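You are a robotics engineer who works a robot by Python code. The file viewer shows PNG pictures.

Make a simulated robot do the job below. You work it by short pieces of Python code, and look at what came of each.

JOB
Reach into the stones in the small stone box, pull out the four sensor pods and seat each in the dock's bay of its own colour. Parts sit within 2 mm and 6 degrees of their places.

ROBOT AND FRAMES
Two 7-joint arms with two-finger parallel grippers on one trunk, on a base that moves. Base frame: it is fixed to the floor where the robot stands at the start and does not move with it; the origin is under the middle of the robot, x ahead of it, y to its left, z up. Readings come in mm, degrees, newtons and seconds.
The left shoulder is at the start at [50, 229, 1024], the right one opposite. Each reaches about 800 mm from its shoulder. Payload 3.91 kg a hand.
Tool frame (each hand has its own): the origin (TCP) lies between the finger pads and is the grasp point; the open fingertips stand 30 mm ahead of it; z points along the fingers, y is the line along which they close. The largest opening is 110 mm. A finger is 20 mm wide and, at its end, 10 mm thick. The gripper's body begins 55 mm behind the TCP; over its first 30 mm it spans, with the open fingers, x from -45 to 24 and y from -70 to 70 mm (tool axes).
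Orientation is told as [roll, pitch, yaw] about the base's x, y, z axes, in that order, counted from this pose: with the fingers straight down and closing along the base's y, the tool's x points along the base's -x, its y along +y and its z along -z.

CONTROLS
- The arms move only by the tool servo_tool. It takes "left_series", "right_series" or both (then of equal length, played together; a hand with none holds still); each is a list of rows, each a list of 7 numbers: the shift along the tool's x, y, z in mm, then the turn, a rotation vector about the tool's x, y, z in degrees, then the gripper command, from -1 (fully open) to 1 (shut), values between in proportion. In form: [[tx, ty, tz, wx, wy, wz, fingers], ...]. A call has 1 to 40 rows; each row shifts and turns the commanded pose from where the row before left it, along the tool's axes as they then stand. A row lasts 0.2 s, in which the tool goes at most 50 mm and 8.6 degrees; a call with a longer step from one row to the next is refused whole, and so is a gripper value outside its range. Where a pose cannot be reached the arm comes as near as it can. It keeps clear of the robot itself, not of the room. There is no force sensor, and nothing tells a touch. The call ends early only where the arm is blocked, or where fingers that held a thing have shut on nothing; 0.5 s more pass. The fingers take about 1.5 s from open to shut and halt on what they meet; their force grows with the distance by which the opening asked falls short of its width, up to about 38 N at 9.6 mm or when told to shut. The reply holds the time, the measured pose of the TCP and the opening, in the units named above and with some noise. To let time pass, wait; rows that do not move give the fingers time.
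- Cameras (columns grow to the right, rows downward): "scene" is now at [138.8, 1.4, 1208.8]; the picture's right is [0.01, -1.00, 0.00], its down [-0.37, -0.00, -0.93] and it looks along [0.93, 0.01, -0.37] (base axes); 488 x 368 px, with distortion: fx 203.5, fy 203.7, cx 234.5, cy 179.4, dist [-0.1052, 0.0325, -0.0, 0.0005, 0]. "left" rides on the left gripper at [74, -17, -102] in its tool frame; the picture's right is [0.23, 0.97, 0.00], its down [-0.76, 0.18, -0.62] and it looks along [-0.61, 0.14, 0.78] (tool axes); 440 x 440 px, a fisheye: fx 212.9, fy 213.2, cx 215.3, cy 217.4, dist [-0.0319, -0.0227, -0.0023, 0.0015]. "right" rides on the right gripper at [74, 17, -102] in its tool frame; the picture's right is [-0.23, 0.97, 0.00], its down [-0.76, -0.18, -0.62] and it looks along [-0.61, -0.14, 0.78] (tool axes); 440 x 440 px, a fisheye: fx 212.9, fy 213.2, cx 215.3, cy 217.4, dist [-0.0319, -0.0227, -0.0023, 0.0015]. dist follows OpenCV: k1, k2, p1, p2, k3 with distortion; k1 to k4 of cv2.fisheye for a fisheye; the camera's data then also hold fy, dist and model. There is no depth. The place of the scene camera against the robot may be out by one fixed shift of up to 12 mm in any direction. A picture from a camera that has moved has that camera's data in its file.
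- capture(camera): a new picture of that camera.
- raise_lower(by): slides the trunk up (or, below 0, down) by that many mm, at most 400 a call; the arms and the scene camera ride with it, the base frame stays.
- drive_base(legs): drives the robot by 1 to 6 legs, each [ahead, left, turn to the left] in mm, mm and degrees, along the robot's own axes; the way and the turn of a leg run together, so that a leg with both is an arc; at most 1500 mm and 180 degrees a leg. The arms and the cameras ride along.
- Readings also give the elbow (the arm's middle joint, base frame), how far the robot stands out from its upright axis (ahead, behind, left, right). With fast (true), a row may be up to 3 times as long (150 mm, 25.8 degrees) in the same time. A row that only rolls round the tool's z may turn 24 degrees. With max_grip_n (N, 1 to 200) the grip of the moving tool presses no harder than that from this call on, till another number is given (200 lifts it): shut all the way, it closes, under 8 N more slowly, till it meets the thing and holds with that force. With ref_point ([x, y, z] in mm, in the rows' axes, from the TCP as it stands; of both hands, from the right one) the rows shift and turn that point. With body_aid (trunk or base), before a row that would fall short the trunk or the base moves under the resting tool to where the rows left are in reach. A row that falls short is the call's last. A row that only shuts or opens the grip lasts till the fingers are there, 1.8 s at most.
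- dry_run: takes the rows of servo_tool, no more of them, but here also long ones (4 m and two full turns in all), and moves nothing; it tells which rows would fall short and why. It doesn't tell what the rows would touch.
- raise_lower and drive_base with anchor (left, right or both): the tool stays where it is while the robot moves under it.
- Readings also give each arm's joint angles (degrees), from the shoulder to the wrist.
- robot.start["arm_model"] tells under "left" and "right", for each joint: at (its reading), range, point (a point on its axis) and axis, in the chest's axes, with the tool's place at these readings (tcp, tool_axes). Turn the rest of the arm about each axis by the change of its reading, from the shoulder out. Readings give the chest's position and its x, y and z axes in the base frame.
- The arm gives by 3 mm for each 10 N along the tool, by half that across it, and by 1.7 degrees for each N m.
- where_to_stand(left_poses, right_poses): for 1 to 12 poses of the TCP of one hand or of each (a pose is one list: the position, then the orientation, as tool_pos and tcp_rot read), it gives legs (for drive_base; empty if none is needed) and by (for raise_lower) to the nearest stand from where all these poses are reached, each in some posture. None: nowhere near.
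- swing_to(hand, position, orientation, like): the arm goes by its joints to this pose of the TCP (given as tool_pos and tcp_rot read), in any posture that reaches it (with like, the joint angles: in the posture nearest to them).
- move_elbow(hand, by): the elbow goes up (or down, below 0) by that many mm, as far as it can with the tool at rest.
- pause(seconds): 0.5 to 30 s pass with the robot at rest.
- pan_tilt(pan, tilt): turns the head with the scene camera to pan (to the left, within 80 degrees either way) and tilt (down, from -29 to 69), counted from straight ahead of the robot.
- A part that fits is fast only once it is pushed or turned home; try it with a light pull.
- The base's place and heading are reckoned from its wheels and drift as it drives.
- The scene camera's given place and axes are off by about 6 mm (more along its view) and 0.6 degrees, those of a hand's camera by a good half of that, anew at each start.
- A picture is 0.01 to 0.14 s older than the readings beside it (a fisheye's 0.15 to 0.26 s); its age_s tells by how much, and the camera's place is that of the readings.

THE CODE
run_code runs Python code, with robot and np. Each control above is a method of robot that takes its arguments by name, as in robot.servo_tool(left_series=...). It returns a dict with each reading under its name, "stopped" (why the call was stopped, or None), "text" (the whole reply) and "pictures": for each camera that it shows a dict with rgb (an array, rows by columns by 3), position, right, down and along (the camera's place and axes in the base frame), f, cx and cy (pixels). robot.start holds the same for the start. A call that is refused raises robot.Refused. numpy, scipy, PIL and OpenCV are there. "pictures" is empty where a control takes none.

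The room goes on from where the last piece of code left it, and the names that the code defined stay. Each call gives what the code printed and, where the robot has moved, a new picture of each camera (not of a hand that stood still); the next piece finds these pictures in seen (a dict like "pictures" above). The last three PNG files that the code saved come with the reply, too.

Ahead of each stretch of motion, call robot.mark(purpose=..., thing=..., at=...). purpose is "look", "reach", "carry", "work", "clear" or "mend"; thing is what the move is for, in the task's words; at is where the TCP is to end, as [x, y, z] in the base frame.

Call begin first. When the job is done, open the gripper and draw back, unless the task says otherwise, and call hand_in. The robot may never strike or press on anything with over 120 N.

Request:
begin()

```text
The code runs in /workdir/runs/start0.
time_s: 0.0
left_tool_pos: [414.2, 251.7, 1064.1]
left_tcp_rot: [0.0, 0.1, 0.1]
left_gripper_width: 110.0
left_joint angles: [116.1, 50.6, -81.7, 97.7, -68.0, 115.2, -126.6]
left_elbow: [237.5, 455.6, 1118.7]
right_tool_pos: [326.9, -132.3, 1114.1]
right_tcp_rot: [0.1, 0.0, 0.0]
right_gripper_width: 110.0
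right_joint angles: [120.9, 35.2, -71.9, 104.3, -53.2, 115.2, -98.0]
right_elbow: [275.2, -392.4, 1167.6]
trunk travel left (down, up): [-244.0, 259.0]
robot x, y, heading: [-2.2, 1.2, -0.1]
stands out: [462.0, 295.0, 522.0, 458.0]
chest position: [-1.2, 0.2, 1024.0]
chest axes: [[1.0, 0.0, 0.0], [0.0, 1.0, 0.0], [0.0, 0.0, 1.0]]
head pan, tilt: [0.7, 21.6]
at 0 s; pictures: scene, right, left
```

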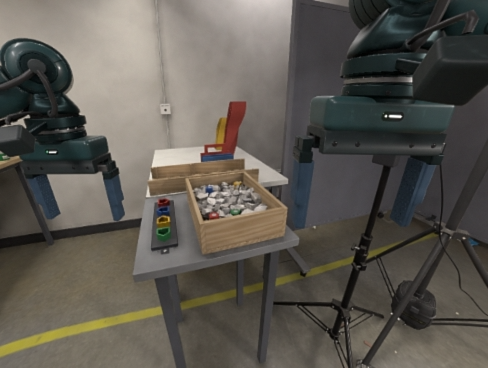

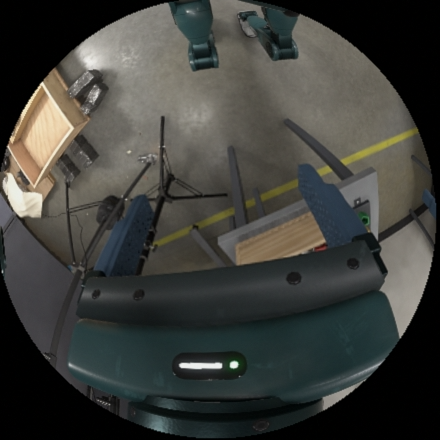

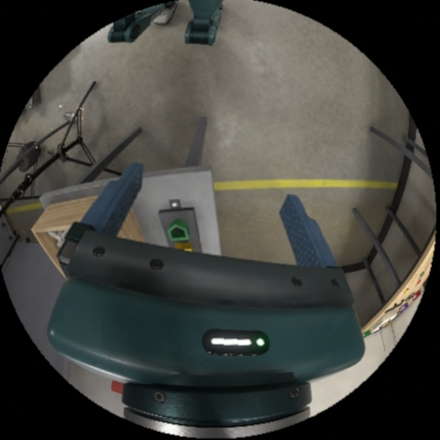

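```python
from PIL import Image
import cv2
print(robot.start.keys())
print(robot.start['text'])
for k,v in robot.start['pictures'].items():
    print(k,{a:(b if a!='rgb' else b.shape) for a,b in v.items()})
print(robot.start['arm_model'])
p=robot.start['pictures']['scene']['rgb']
im=Image.fromarray(p).crop((120,130,320,290)).resize((1200,960),Image.BICUBIC); im.save('a.png')
```

```text
dict_keys(['stopped', 'text', 'time_s', 'left_tool_pos', 'left_tcp_rot', 'left_gripper_width', 'left_joint angles', 'left_elbow', 'right_tool_pos', 'right_tcp_rot', 'right_gripper_width', 'right_joint angles', 'right_elbow', 'trunk travel left (down, up)', 'robot x, y, heading', 'stands out', 'chest position', 'chest axes', 'head pan, tilt', 'pictures', 'arm_model'])
time_s: 0.0
left_tool_pos: [414.2, 251.7, 1064.1]
left_tcp_rot: [0.0, 0.1, 0.1]
left_gripper_width: 110.0
left_joint angles: [116.1, 50.6, -81.7, 97.7, -68.0, 115.2, -126.6]
left_elbow: [237.5, 455.6, 1118.7]
right_tool_pos: [326.9, -132.3, 1114.1]
right_tcp_rot: [0.1, 0.0, 0.0]
right_gripper_width: 110.0
right_joint angles: [120.9, 35.2, -71.9, 104.3, -53.2, 115.2, -98.0]
right_elbow: [275.2, -392.4, 1167.6]
trunk travel left (down, up): [-244.0, 259.0]
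robot x, y, heading: [-2.2, 1.2, -0.1]
stands out: [462.0, 295.0, 522.0, 458.0]
chest position: [-1.2, 0.2, 1024.0]
chest axes: [[1.0, 0.0, 0.0], [0.0, 1.0, 0.0], [0.0, 0.0, 1.0]]
head pan, tilt: [0.7, 21.6]
scene {'position': array([ 138.8,    1.4, 1208.8]), 'right': array([ 0.0125, -0.9999,  0.    ]), 'down': array([-0.3673, -0.0046, -0.9301]), 'along': array([ 0.93  ,  0.0117, -0.3674]), 'f': 203.5, 'cx': 234.5, 'cy': 179.4, 'fy': 203.7, 'dist': array([-0.1052,  0.0325, -0.    ,  0.0005,  0.    ]), 'model': 'radial', 'age_s': 0.018, 'rgb': (368, 488, 3)}
right {'position': array([ 253.4, -113.6, 1215. ]), 'right': array([0.2298, 0.9733, 0.0019]), 'down': array([ 0.761 , -0.1809,  0.6231]), 'along': array([ 0.6068, -0.1417, -0.7821]), 'f': 212.9, 'cx': 215.3, 'cy': 217.4, 'fy': 213.2, 'dist': array([-0.0319, -0.0227, -0.0023,  0.0015]), 'model': 'fisheye', 'age_s': 0.22, 'rgb': (440, 440, 3)}
left {'position': array([ 342.5,  233.8, 1166.5]), 'right': array([-2.297e-01,  9.732e-01, -6.000e-04]), 'down': array([0.7599, 0.1797, 0.6246]), 'along': array([ 0.6081,  0.143 , -0.7809]), 'f': 212.9, 'cx': 215.3, 'cy': 217.4, 'fy': 213.2, 'dist': array([-0.0319, -0.0227, -0.0023,  0.0015]), 'model': 'fisheye', 'age_s': 0.179, 'rgb': (440, 440, 3)}
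{'left': {'at': [116.15, 50.56, -81.68, 97.68, -67.96, 115.16, -126.58], 'range': [[-66.0, 170.0], [-23.0, 147.0], [-147.0, 147.0], [2.0, 144.0], [-164.0, 164.0], [-115.0, 115.0], [-172.0, 172.0]], 'point': [[50.0, 164.6, 0.0], [50.0, 229.0, 0.0], [103.0, 300.8, 26.0], [239.2, 455.8, 96.1], [304.1, 399.8, 143.7], [414.3, 251.6, 230.4], [414.3, 251.6, 175.4]], 'axis': [[0.0, -1.0, 0.0], [-0.4407, 0.0, 0.8977], [-0.5702, -0.7723, -0.2799], [0.5364, -0.092, -0.8389], [-0.5403, 0.7262, -0.4251], [0.8022, 0.5971, 0.0002], [-0.0001, -0.0002, 1.0]], 'slides': [False, False, False, False, False, False, False], 'tcp': [414.3, 251.7, 40.4], 'tool_axes': [[-1.0, -0.0014, -0.0001], [-0.0014, 1.0, 0.0002], [0.0001, 0.0002, -1.0]]}, 'right': {'at': [120.92, 35.16, -71.93, 104.28, -53.16, 115.16, -97.97], 'range': [[-66.0, 170.0], [-23.0, 147.0], [-147.0, 147.0], [2.0, 144.0], [-164.0, 164.0], [-115.0, 115.0], [-172.0, 172.0]], 'point': [[50.0, -164.6, 0.0], [50.0, -229.0, 0.0], [115.2, -282.6, 39.1], [273.6, -392.0, 141.2], [301.0, -313.3, 193.0], [327.1, -130.7, 280.1], [327.1, -130.6, 225.1]], 'axis': [[0.0, -1.0, 0.0], [0.5138, 0.0, -0.8579], [0.7014, -0.5758, 0.4201], [-0.6417, -0.2536, 0.7238], [0.1277, 0.8953, 0.4268], [-0.99, 0.1411, 0.0001], [0.0001, 0.0017, -1.0]], 'slides': [False, False, False, False, False, False, False], 'tcp': [327.1, -130.4, 90.1], 'tool_axes': [[-1.0, 0.0025, -0.0001], [0.0025, 1.0, 0.0017], [0.0001, 0.0017, -1.0]]}}
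at 0 s; pictures: a.png
```

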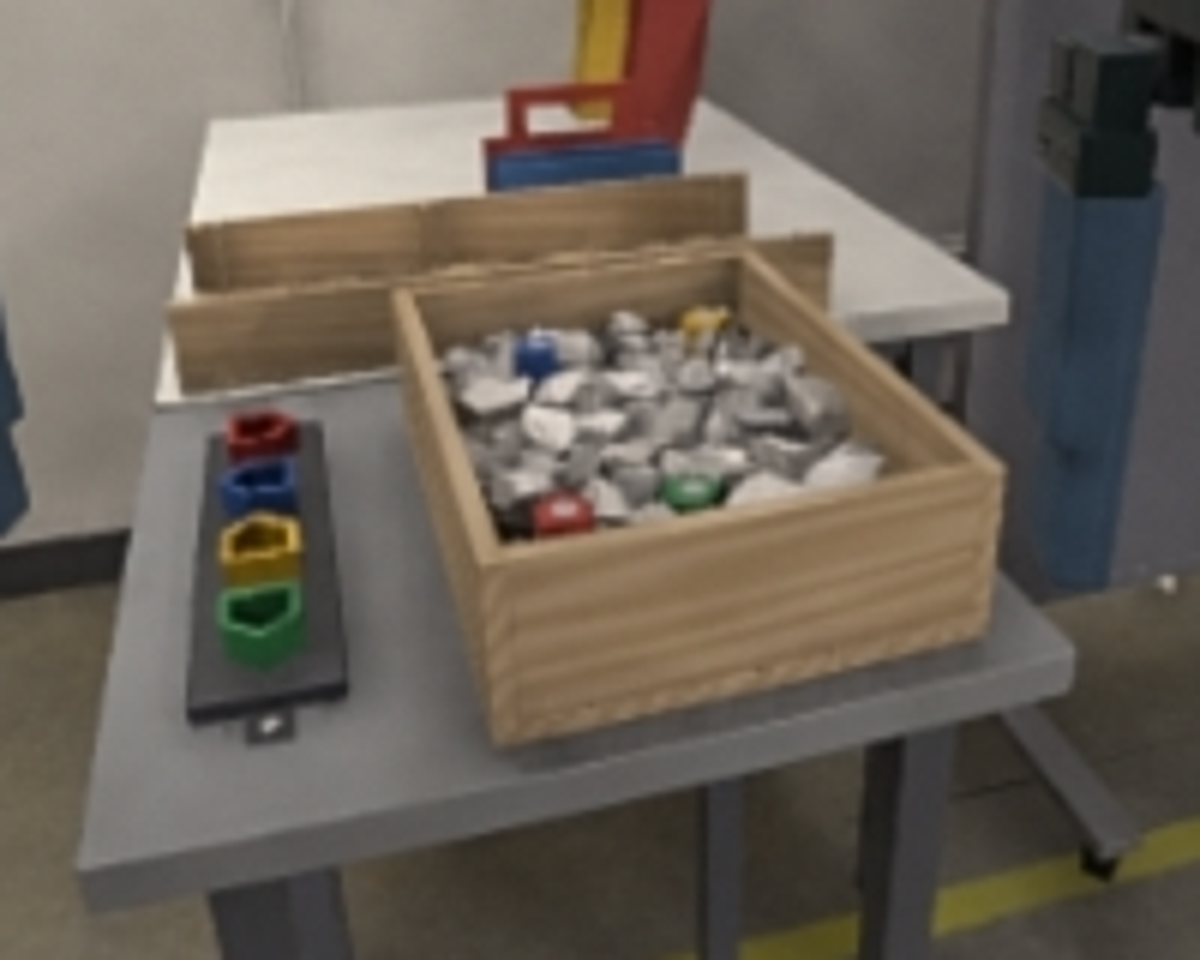

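```python
from scipy.spatial.transform import Rotation as Rot
from scipy.optimize import least_squares
from PIL import ImageDraw
def K_(c): return np.array([[c['f'],0,c['cx']],[0,c['fy'],c['cy']],[0,0,1.]])
def Rc(c):
    R=np.stack([c['right'],c['down'],c['along']],1).astype(float)
    u,s,vt=np.linalg.svd(R); return u@vt
def ray(c,uv):
    p=np.array(uv,float).reshape(-1,1,2)
    if c['model']=='fisheye':
        x=(p[:,0,0]-c['cx'])/c['f']; y=(p[:,0,1]-c['cy'])/c['fy']
        td=np.hypot(x,y); k=c['dist']; t=td.copy()
        for i in range(30):
            f=t*(1+k[0]*t**2+k[1]*t**4+k[2]*t**6+k[3]*t**8)-td
            df=1+3*k[0]*t**2+5*k[1]*t**4+7*k[2]*t**6+9*k[3]*t**8
            t=t-f/df
        s=np.sin(t)/np.maximum(td,1e-9)
        d=np.stack([x*s,y*s,np.cos(t)],1)
    else:
        q=cv2.undistortPointsIter(p,K_(c),np.array(c['dist'],float),None,None,(3,100,1e-9))[:,0]
        d=np.c_[q,np.ones(len(q))]; d/=np.linalg.norm(d,axis=1)[:,None]
    d=d@Rc(c).T
    return d if np.ndim(uv)>1 else d[0]
def proj(c,P):
    P0=np.array(P,float); Q=(P0.reshape(-1,3)-c['position'])@Rc(c)
    k=c['dist']
    if c['model']=='fisheye':
        r=np.hypot(Q[:,0],Q[:,1]); t=np.arctan2(r,Q[:,2])
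        td=t*(1+k[0]*t**2+k[1]*t**4+k[2]*t**6+k[3]*t**8)
        x=Q[:,0]/np.maximum(r,1e-9)*td; y=Q[:,1]/np.maximum(r,1e-9)*td
    else:
        x0=Q[:,0]/Q[:,2]; y0=Q[:,1]/Q[:,2]; r2=x0*x0+y0*y0
        g=1+k[0]*r2+k[1]*r2**2+k[4]*r2**3
        x=x0*g+2*k[2]*x0*y0+k[3]*(r2+2*x0*x0); y=y0*g+k[2]*(r2+2*y0*y0)+2*k[3]*x0*y0
    o=np.stack([c['f']*x+c['cx'],c['fy']*y+c['cy']],1)
    return o if P0.ndim>1 else o[0]
def onz(c,uv,z):
    d=ray(c,uv); t=(z-c['position'][2])/d[...,2]
    return c['position']+d*np.asarray(t)[...,None]
def tri(obs):
    A=np.zeros((3,3));b=np.zeros(3)
    for c,uv in obs:
        d=ray(c,uv);M=np.eye(3)-np.outer(d,d);A+=M;b+=M@c['position']
    P=np.linalg.solve(A,b)
    return P,[np.round(proj(c,P)-uv,1) for c,uv in obs]
def zoom(c,box,s,name,pts=None,lines=None,grid=10,gain=1.0,rgb=None):
    a=(c['rgb'] if rgb is None else rgb)
    a=np.clip(a.astype(float)*gain,0,255).astype(np.uint8)
    im=Image.fromarray(a).crop(box).resize(((box[2]-box[0])*s,(box[3]-box[1])*s),Image.BICUBIC)
    d=ImageDraw.Draw(im)
    T=lambda u,v:((u-box[0]+.5)*s,(v-box[1]+.5)*s)
    if grid:
        for u in range((box[0]//grid+1)*grid,box[2],grid):
            x,_=T(u,0); d.line([x,0,x,8],fill=(255,255,0)); d.text((x-8,10),str(u),fill=(255,255,0))
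        for v in range((box[1]//grid+1)*grid,box[3],grid):
            _,y=T(0,v); d.line([0,y,8,y],fill=(255,255,0)); d.text((10,y-5),str(v),fill=(255,255,0))
    if pts is not None:
        for u,v in pts:
            x,y=T(u,v); d.ellipse([x-2,y-2,x+2,y+2],outline=(255,0,255))
    if lines is not None:
        for L in lines: d.line([T(u,v) for u,v in L],fill=(255,0,255),width=1)
    im.save(name); return im
S0=robot.start['pictures']
zoom(S0['left'],(20,150,240,290),6,'l.png')
zoom(S0['right'],(200,150,400,290),6,'r.png')
zoom(S0['scene'],(125,160,305,290),7,'s.png')
```

```text
at 0 s; pictures: l.png, r.png, s.png
```

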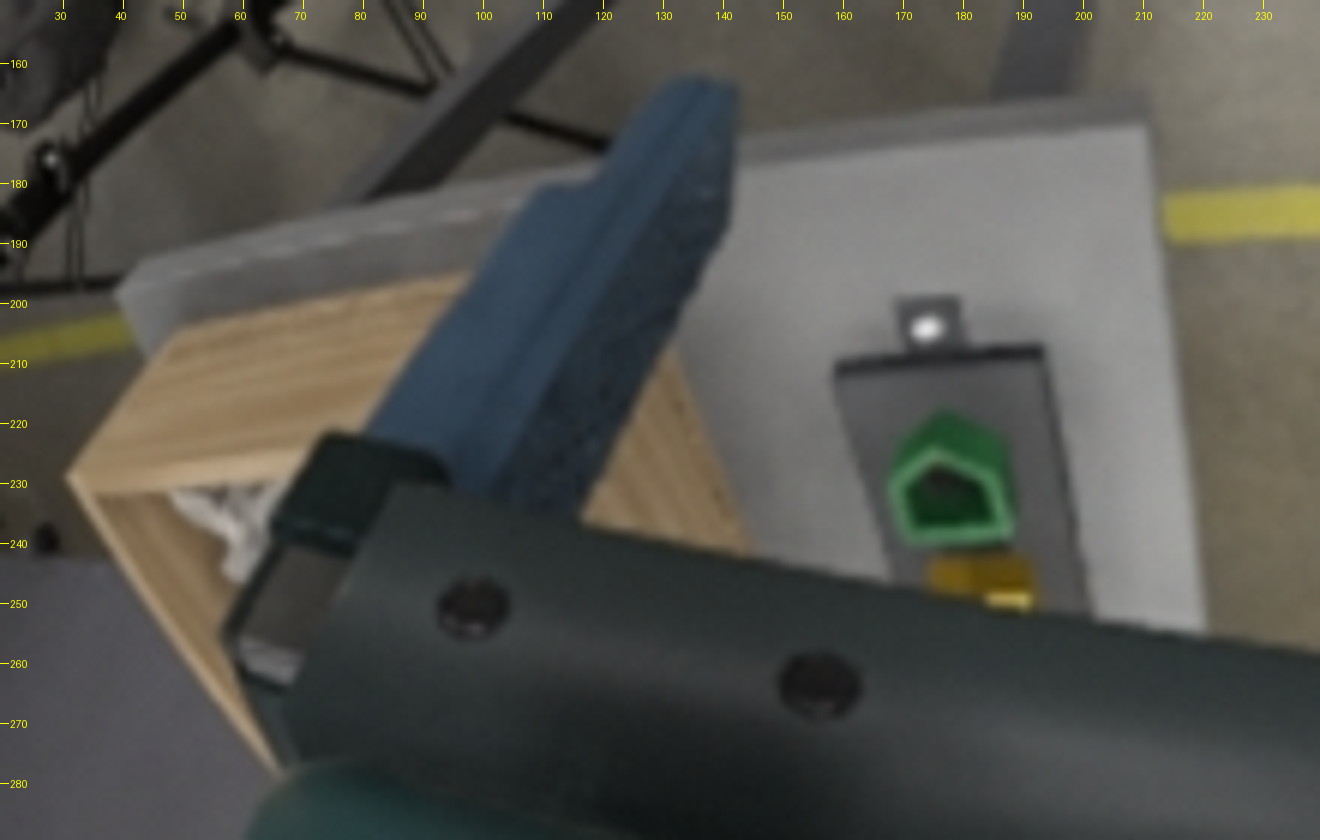

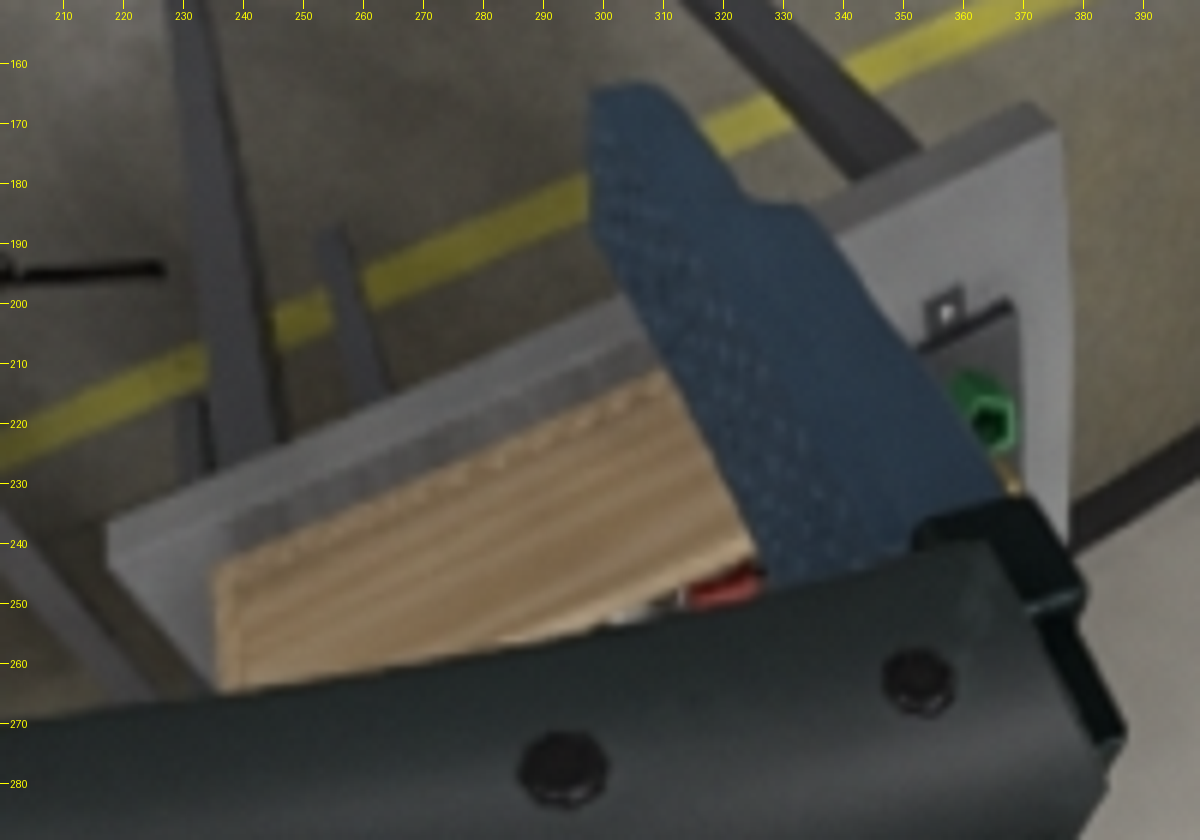

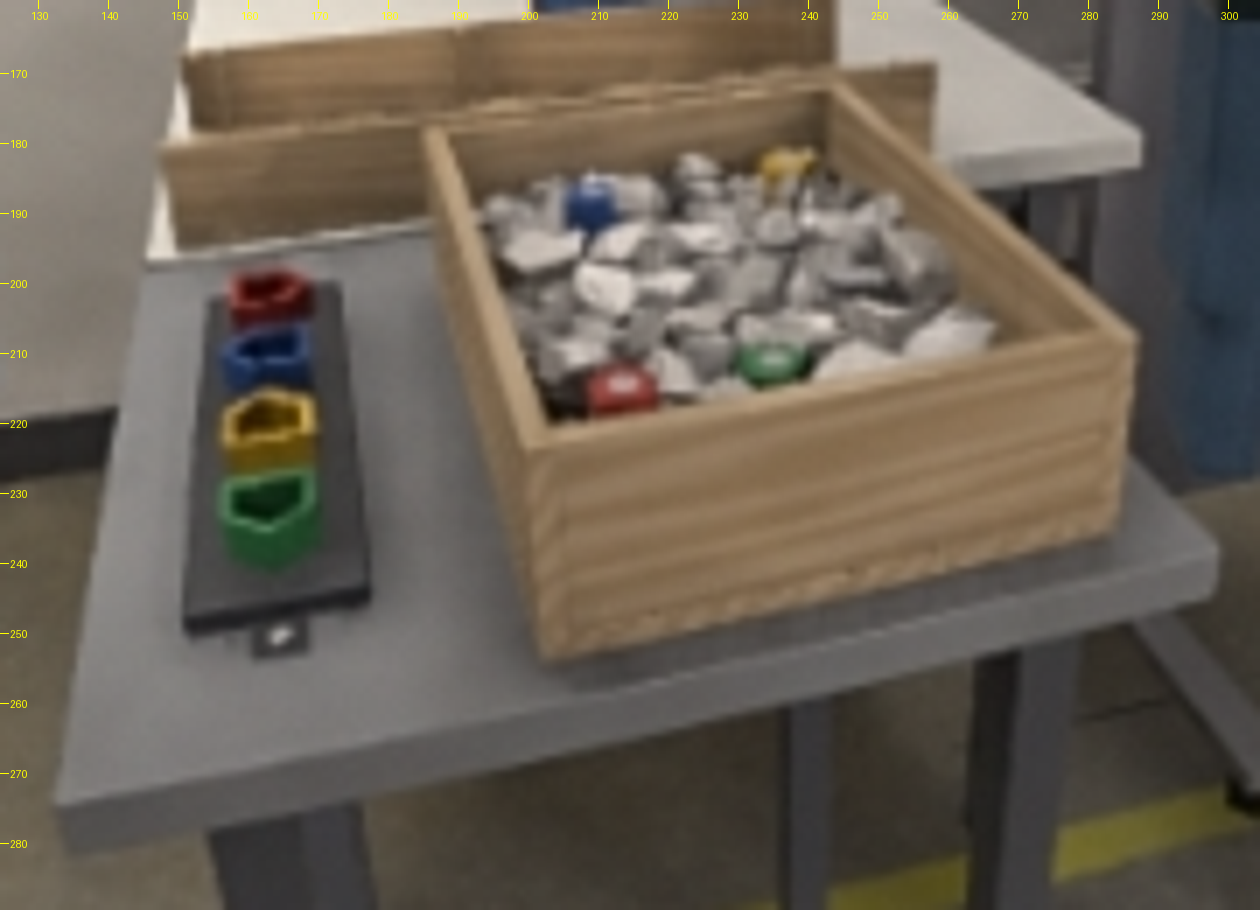

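```python
s,l,r=S0['scene'],S0['left'],S0['right']
print('tableL',tri([(s,(132.3,274.5)),(l,(210.5,170.5)),(r,(375.7,171))]))
print('tableR',tri([(s,(298.3,237.5)),(l,(38.5,198.5)),(r,(217.5,243))]))
print('screw',tri([(s,(164.5,250)),(l,(174,204)),(r,(357,201.7))]))
print('green',tri([(s,(162.8,230.5)),(l,(178,233)),(r,(364.5,220))]))
print('boxbotR',tri([(s,(283.5,234.7)),(l,(49,205)),(r,(235,244.3))]))
print('boxtopR',tri([(s,(287,207.7)),(l,(30.5,229))]))
```

```text
tableL (array([515.82626465, 268.20286   , 800.15236592]), [array([ 1.2, -2.3]), array([ 1.6, -1.1]), array([-0.5, -1.1])])
tableR (array([ 675.20115147, -202.64402733,  795.50018868]), [array([ 1.2, -0. ]), array([ 0.6, -1.3]), array([1.2, 1.3])])
screw (array([605.20330091, 209.80416398, 805.63661201]), [array([ 1.2, -1.6]), array([ 1.3, -1. ]), array([-0. , -0.8])])
green (array([651.16468824, 227.74653921, 840.15925766]), [array([ 0.3, -1.2]), array([ 0.8, -1.5]), array([-0.2, -0. ])])
boxbotR (array([ 687.53668893, -155.62381781,  798.60783248]), [array([ 0.9, -0.2]), array([ 0.6, -1.2]), array([0.9, 1. ])])
boxtopR (array([ 684.16617579, -152.91296489,  904.08232204]), [array([ 0.2, -0.9]), array([ 0.4, -1. ])])
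at 0 s; pictures: none, as the robot has not moved
```

```python
for n,uv in dict(NL=(199.7,223),NR=(287,207.7),FR=(244,171.3),FL=(184.8,177.5)).items(): print(n,onz(s,uv,904).round())
for n,uv in dict(g=(162.8,230.5),y=(162.8,219),b=(162.8,209),r=(163,200.5)).items(): print('bay',n,onz(s,uv,838).round())
for n,uv in dict(r=(213.3,214),g=(234.8,210.6),b=(209,187),y=(237,182.5)).items(): print('pod',n,onz(s,uv,860).round(),onz(s,uv,875).round())
for n,uv in dict(tFL=(145.5,197.5)).items(): print(n,onz(s,uv,798).round())
zoom(s,(0,0,488,368),3,'s.png',grid=50)
zoom(r,(0,0,440,440),3,'r.png',grid=50)
zoom(l,(0,0,440,440),3,'l.png',grid=50)
```

```text
NL [594. 100. 904.]
NR [ 679. -151.  904.]
FR [1011.  -31.  904.]
FL [930. 220. 904.]
bay g [648. 228. 838.]
bay y [712. 250. 838.]
bay b [779. 272. 838.]
bay r [846. 295. 838.]
pod r [713.  78. 860.] [688.  75. 875.]
pod g [736.   8. 860.] [710.   8. 875.]
pod b [932. 120. 860.] [898. 115. 875.]
pod y [984.   1. 860.] [948.   1. 875.]
tFL [949. 418. 798.]
at 0 s; pictures: s.png, r.png, l.png
```

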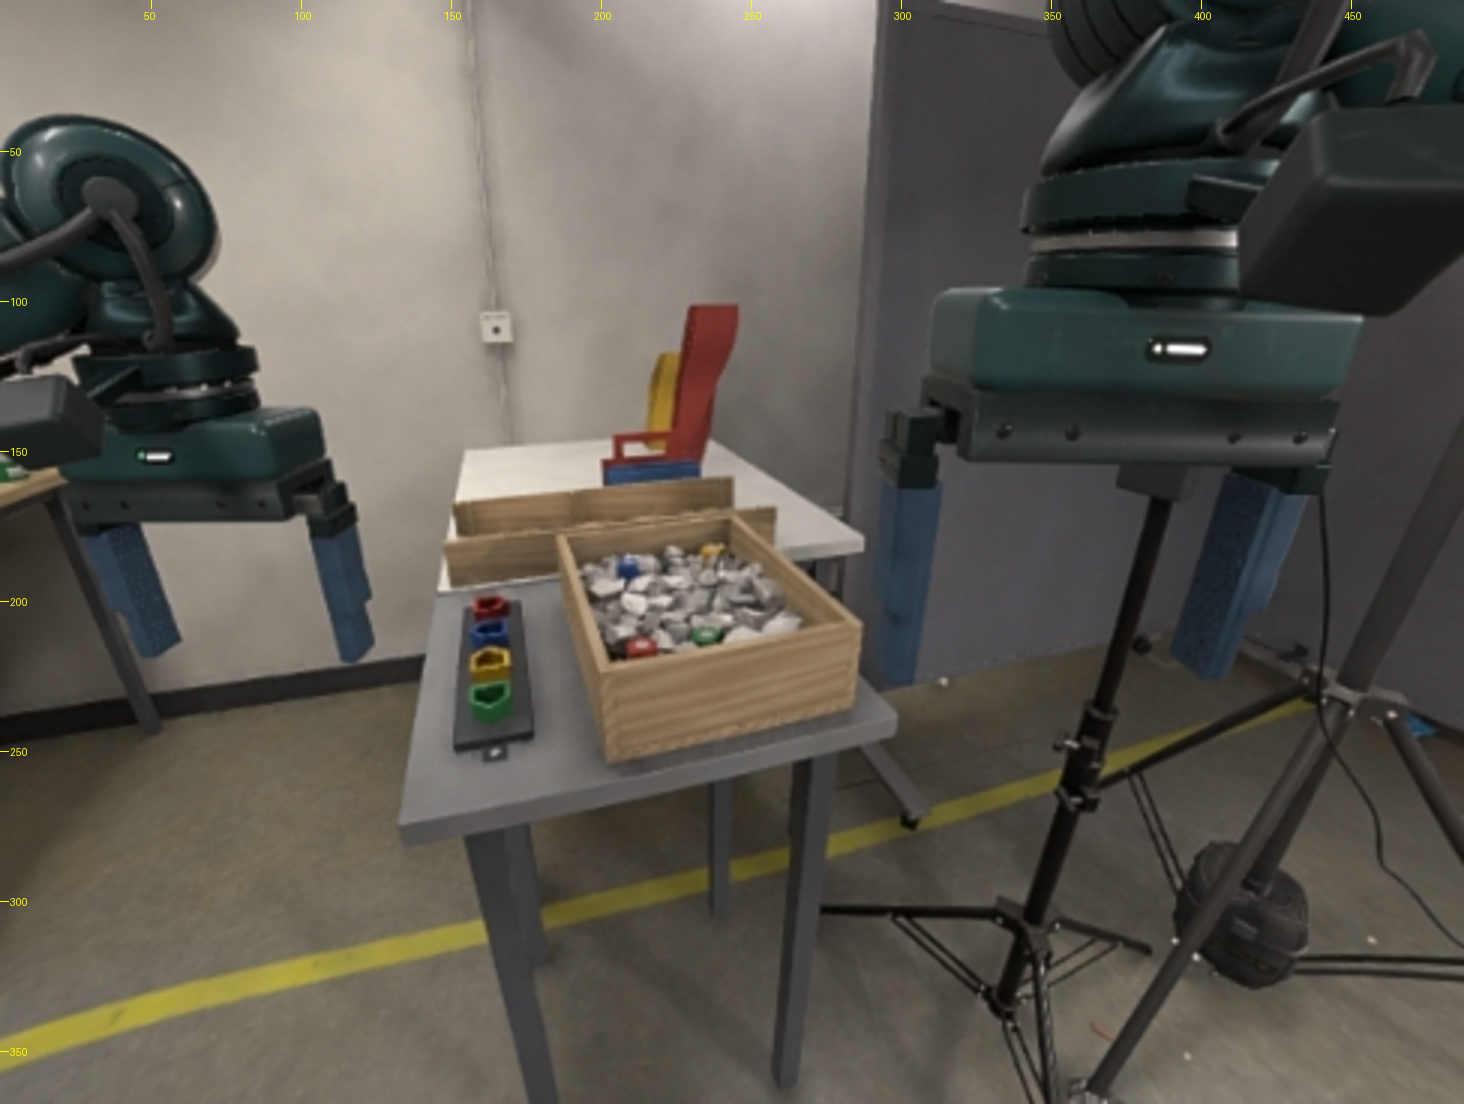

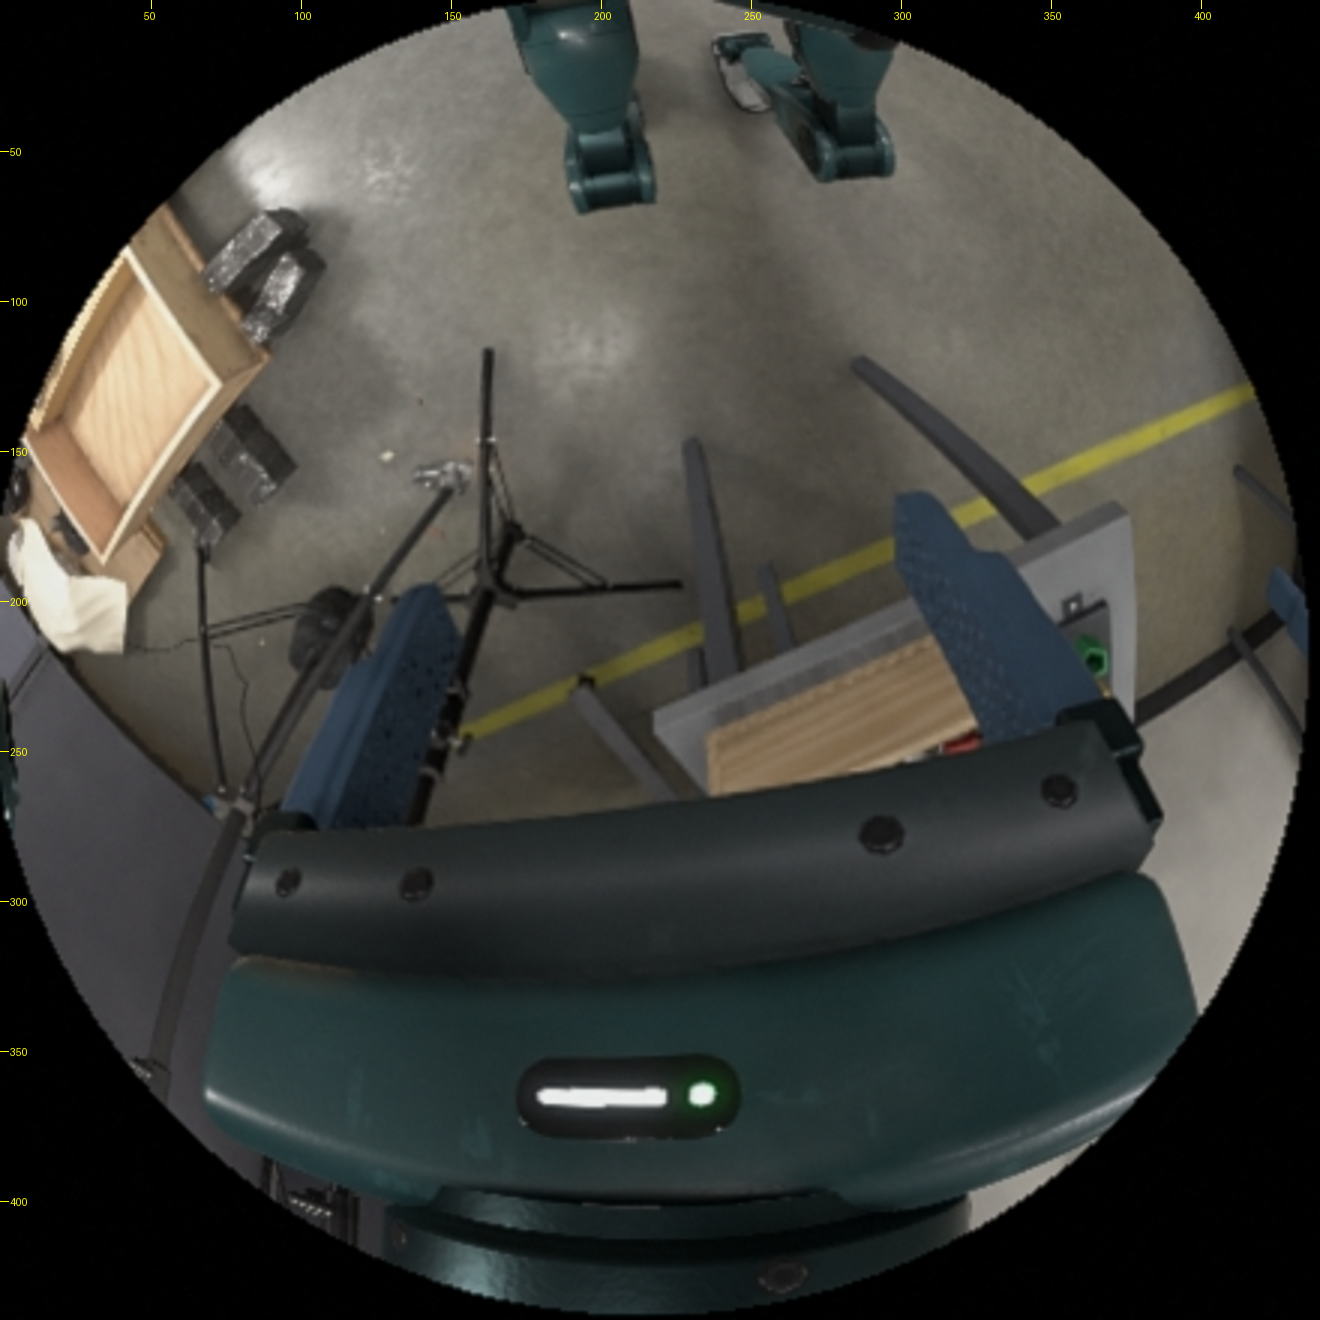

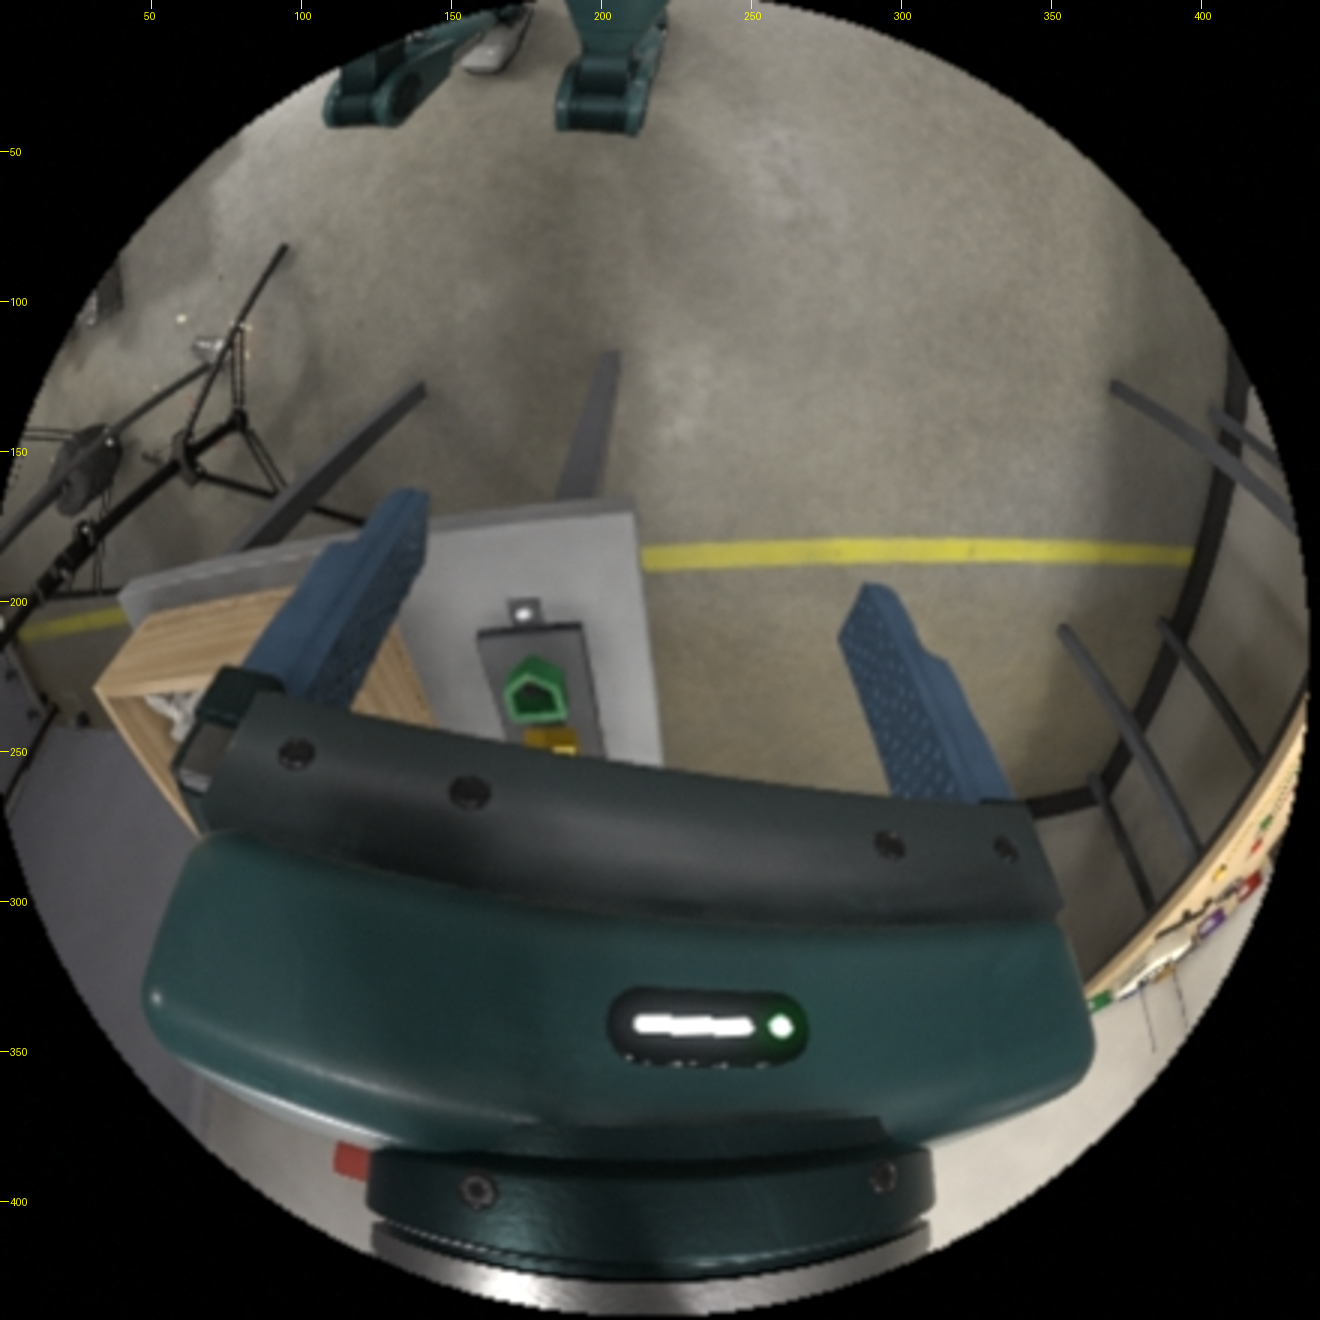

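```python
th=np.radians(19); U=np.array([np.cos(th),np.sin(th),0]); V=np.array([-np.sin(th),np.cos(th),0])
uvz=lambda P: np.array([P@U,P@V,P[2]]).round()
for n,P in dict(legL=onz(r,(286,121),0),legL2=onz(l,(203,118),0),legR=onz(r,(231,147),0),legR2=onz(l,(140,128),0),trip1=onz(r,(162.5,116),0),trip2=onz(r,(227,195),0),trip3=onz(r,(148,159),0),sand=onz(r,(104,86),0)).items(): print(n,P.round(),uvz(P))
for n,o in dict(kneeL=[(r,(281,54)),(l,(200,37))],kneeR=[(r,(203,63)),(l,(121,36))],pole=[(r,(152,231)),(s,(366,240))],hub=[(r,(163,194)),(s,(343,306))],hub2=[(r,(79,268)),(s,(446,231))]).items():
    P,e=tri(o); print(n,P.round(),uvz(P),e)
poses=[[688,75,880,0,0,19],[710,8,880,0,0,19],[898,115,880,0,0,19],[948,1,880,0,0,19],[948,1,1000,0,0,19],[648,228,870,0,0,19],[846,295,870,0,0,19]]
print(robot.where_to_stand(left_poses=poses))
```

```text
legL [586. 238.   0.] [632.  34.   0.]
legL2 [593. 223.   0.] [633.  18.   0.]
legR [ 695. -119.    0.] [ 618. -339.    0.]
legR2 [ 710. -125.    0.] [ 631. -350.    0.]
trip1 [ 401. -458.    0.] [ 230. -564.    0.]
trip2 [1026. -212.    0.] [ 901. -535.    0.]
trip3 [ 638. -640.    0.] [ 395. -813.    0.]
sand [  67. -750.    0.] [-181. -731.    0.]
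kneeL [196. 148. 409.] [233.  76. 409.] [array([-0.1,  0.7]), array([ 0.4, -0.7])]
kneeR [ 195. -143.  416.] [ 138. -199.  416.] [array([0. , 1.7]), array([ 0.7, -1.5])]
pole [ 480. -282.  933.] [ 362. -423.  933.] [array([2.6, 1.1]), array([2.6, 1.1])]
hub [ 683. -445.  432.] [ 501. -644.  432.] [array([1.4, 0.6]), array([1.7, 1. ])]
hub2 [ 719. -787.  781.] [ 424. -978.  781.] [array([ 2.5, -0.3]), array([ 4.4, -0.5])]
{'stopped': None, 'text': 'legs: [[300.0, -150.0, 0.0], [0.0, 0.0, -30.0]]\nby: 100.0', 'legs': [[300.0, -150.0, 0.0], [0.0, 0.0, -30.0]], 'by': 100.0, 'pictures': {}}
at 0 s; pictures: scene
```

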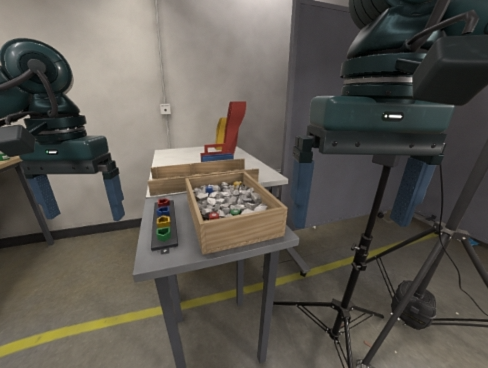

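```python
zoom(l,(0,60,130,200),8,'l.png',gain=1.4)
zoom(r,(40,100,240,290),6,'r.png',gain=1.4)
zoom(s,(270,130,488,368),5,'s.png',gain=1.6)
```

```text
at 0 s; pictures: l.png, r.png, s.png
```

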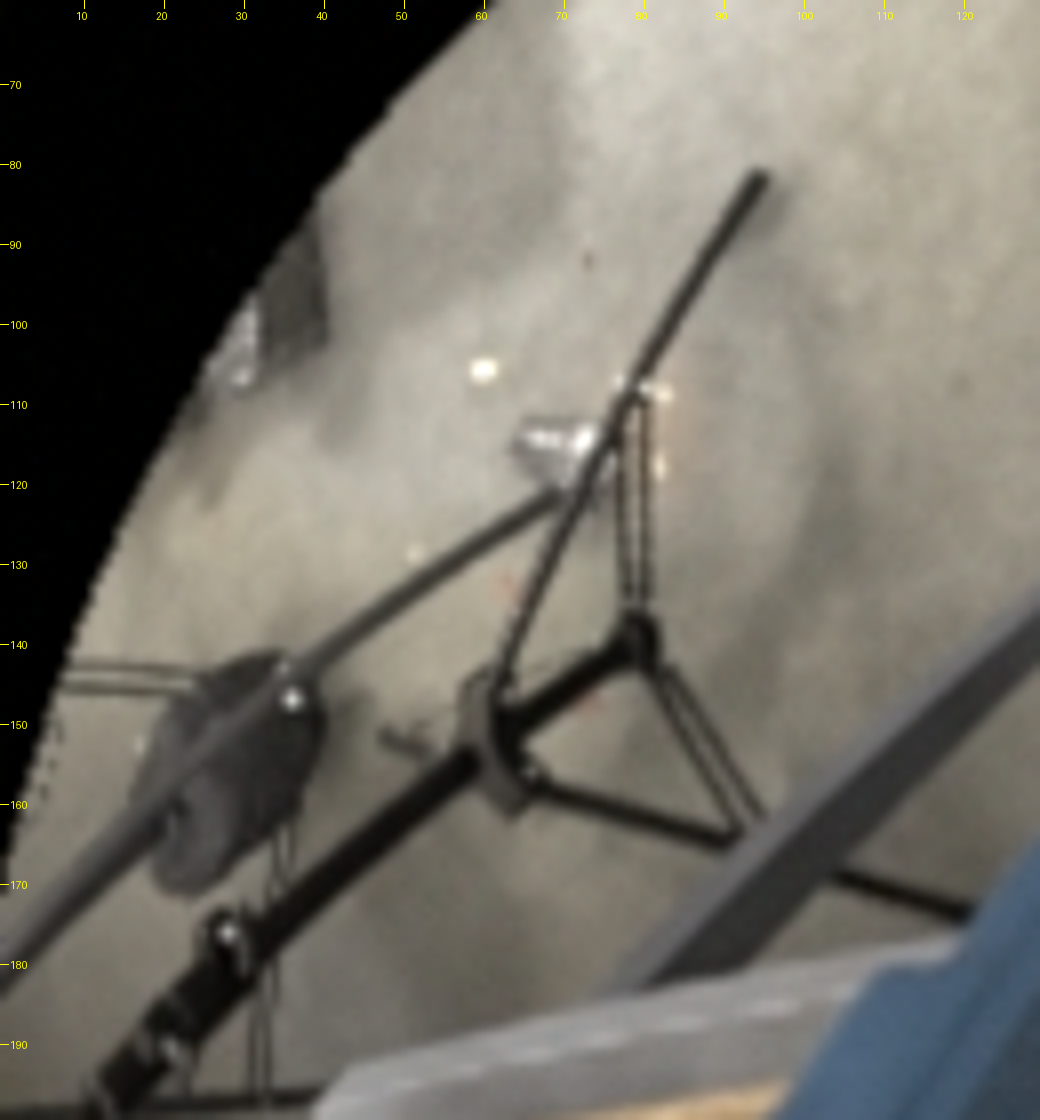

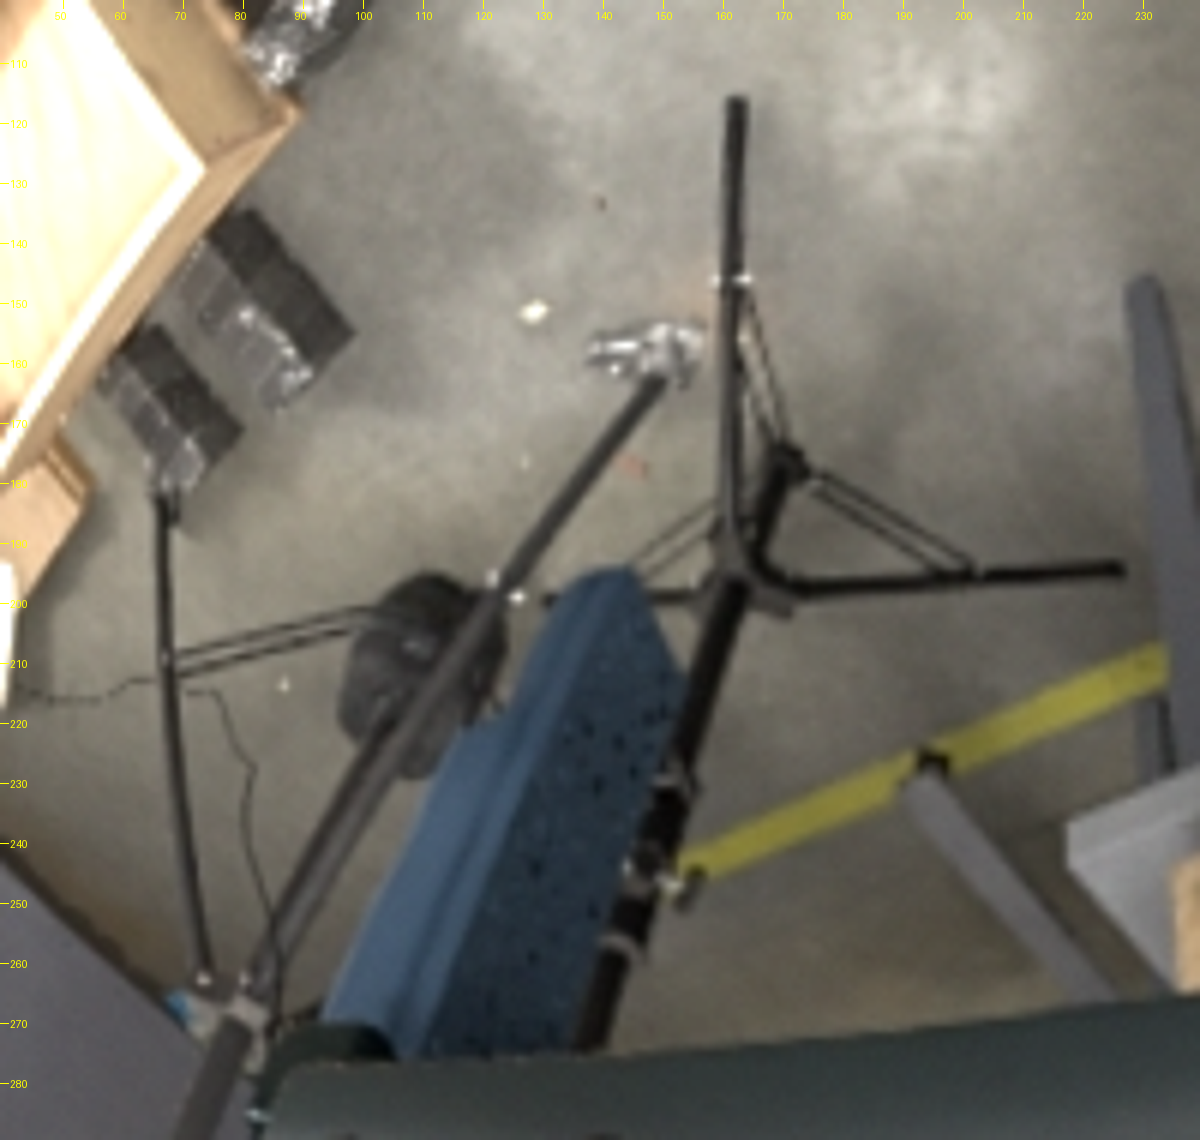

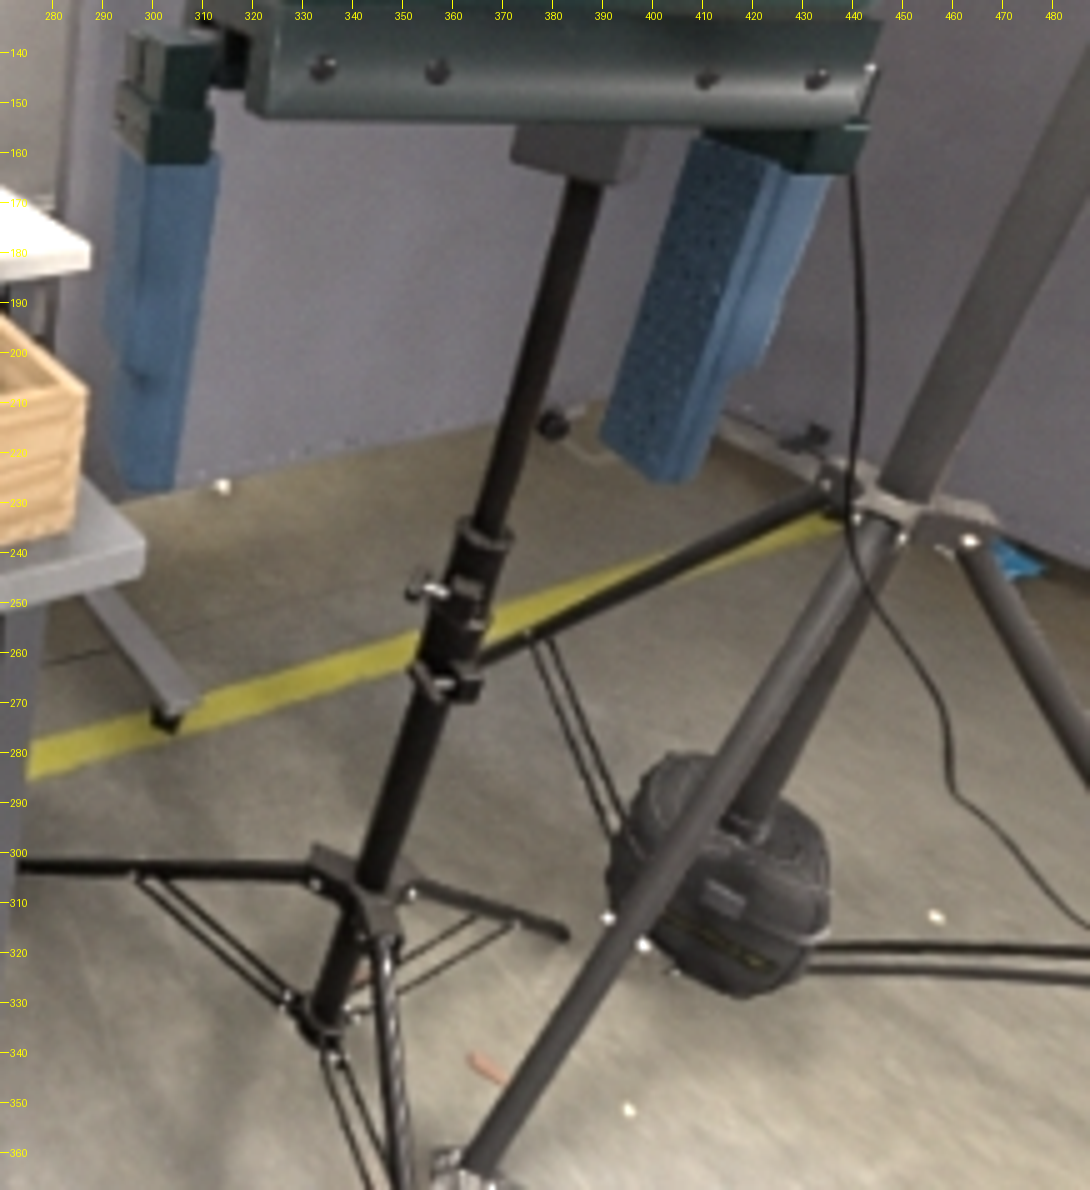

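```python
for n,o in dict(hub=[(r,(163,195)),(s,(343,308)),(l,(61,152))],low=[(r,(170.5,176.5)),(s,(334,335)),(l,(79,139))],foot=[(r,(162,116)),(l,(94.5,81))],foot2=[(r,(148,163)),(l,(69,121)),(s,(365,364))]).items():
    P,e=tri(o); print(n,P.round(),e)
AM=robot.start['arm_model']
def fk(q,h='left'):
    m=AM[h]; R=np.eye(3); t=np.zeros(3); pts=[]
    for i in range(7):
        a=np.array(m['axis'][i]);a/=np.linalg.norm(a);p=np.array(m['point'][i])
        pts.append(R@p+t)
        Ri=Rot.from_rotvec(a*np.radians(q[i]-m['at'][i])).as_matrix()
        t=R@(p-Ri@p)+t; R=R@Ri
    return R@np.array(m['tcp'])+t, R@np.array(m['tool_axes']).T, pts
R0=np.diag([-1.,1,-1])
def Rtool(rpy): return Rot.from_euler('xyz',rpy,degrees=True).as_matrix()@R0
def rpy_(R): return Rot.from_matrix(R@R0.T).as_euler('xyz',degrees=True)
m=AM['left']; P=np.array(m['point'])
print(np.linalg.norm(P[3]-P[1]),np.linalg.norm(P[5]-P[3]))
for q4 in (2,20,40,60,90,120,144):
    q=list(m['at']);q[3]=q4; _,_,pts=fk(q); print(q4,np.linalg.norm(pts[5]-pts[1]))
```

```text
hub [ 785. -525.  269.] [array([0.5, 1.9]), array([0.1, 1.3]), array([-0., -1.])]
low [ 779. -519.   69.] [array([0. , 1.7]), array([-0.3, -0.1]), array([ 0.5, -1.6])]
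foot [ 410. -458.   18.] [array([0.2, 1.9]), array([ 0.7, -1.8])]
foot2 [ 672. -643.   16.] [array([0.6, 1.8]), array([ 0.7, -1.8]), array([ 0.8, -0.1])]
310.59634576086046 300.65618237448575
2 610.5462785175972
20 607.6260948036537
40 586.8541018756106
60 548.2564517134902
90 459.645141237051
120 339.73767675352326
144 226.74072111697384
at 0 s; pictures: none, as the robot has not moved
```

```python
robot.mark(purpose="reach",thing="sensor pods in the stone box",at=[771,-77,1164])
a=robot.drive_base(legs=[[314,-65,-25]]); print(a['text'])
if not a['stopped']:
    a=robot.raise_lower(by=100); 
    a=robot.pan_tilt(pan=52,tilt=45); print(a['text'])
last=a
```

```text
time_s: 2.4
left_tool_pos: [769.3, -80.7, 1064.1]
left_tcp_rot: [0.0, 0.0, -25.2]
left_gripper_width: 110.0
left_joint angles: [116.2, 50.6, -81.7, 97.7, -68.0, 115.2, -126.6]
left_elbow: [699.2, 179.4, 1120.0]
right_tool_pos: [526.4, -387.6, 1113.3]
right_tcp_rot: [0.0, 0.0, -25.7]
right_gripper_width: 110.0
right_joint angles: [120.9, 35.2, -71.9, 104.3, -53.2, 115.2, -98.0]
right_elbow: [364.9, -600.1, 1163.7]
trunk travel left (down, up): [-244.0, 259.0]
robot x, y, heading: [288.3, -127.1, -25.5]
stands out: [462.0, 295.0, 522.0, 458.0]
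chest position: [286.3, -130.3, 1024.6]
chest axes: [[0.9033, -0.429, -0.0002], [0.429, 0.9033, 0.0002], [0.0001, -0.0002, 1.0]]
head pan, tilt: [0.7, 21.6]
time_s: 5.7
left_tool_pos: [770.9, -80.7, 1164.8]
left_tcp_rot: [0.0, 0.0, -25.2]
left_gripper_width: 110.0
left_joint angles: [116.3, 50.6, -81.8, 97.7, -67.9, 115.1, -126.6]
left_elbow: [696.8, 178.5, 1216.8]
right_tool_pos: [526.7, -388.8, 1214.2]
right_tcp_rot: [0.0, 0.0, -25.7]
right_gripper_width: 110.0
right_joint angles: [121.0, 35.2, -72.0, 104.2, -53.1, 115.2, -98.1]
right_elbow: [364.9, -599.8, 1263.1]
trunk travel left (down, up): [-344.0, 159.0]
robot x, y, heading: [288.8, -127.4, -25.5]
stands out: [462.0, 295.0, 522.0, 458.0]
chest position: [288.3, -129.9, 1122.6]
chest axes: [[0.9032, -0.4292, 0.0], [0.4292, 0.9032, 0.0], [0.0, 0.0, 1.0]]
head pan, tilt: [51.9, 45.0]
at 6 s; pictures: scene, right, left
```

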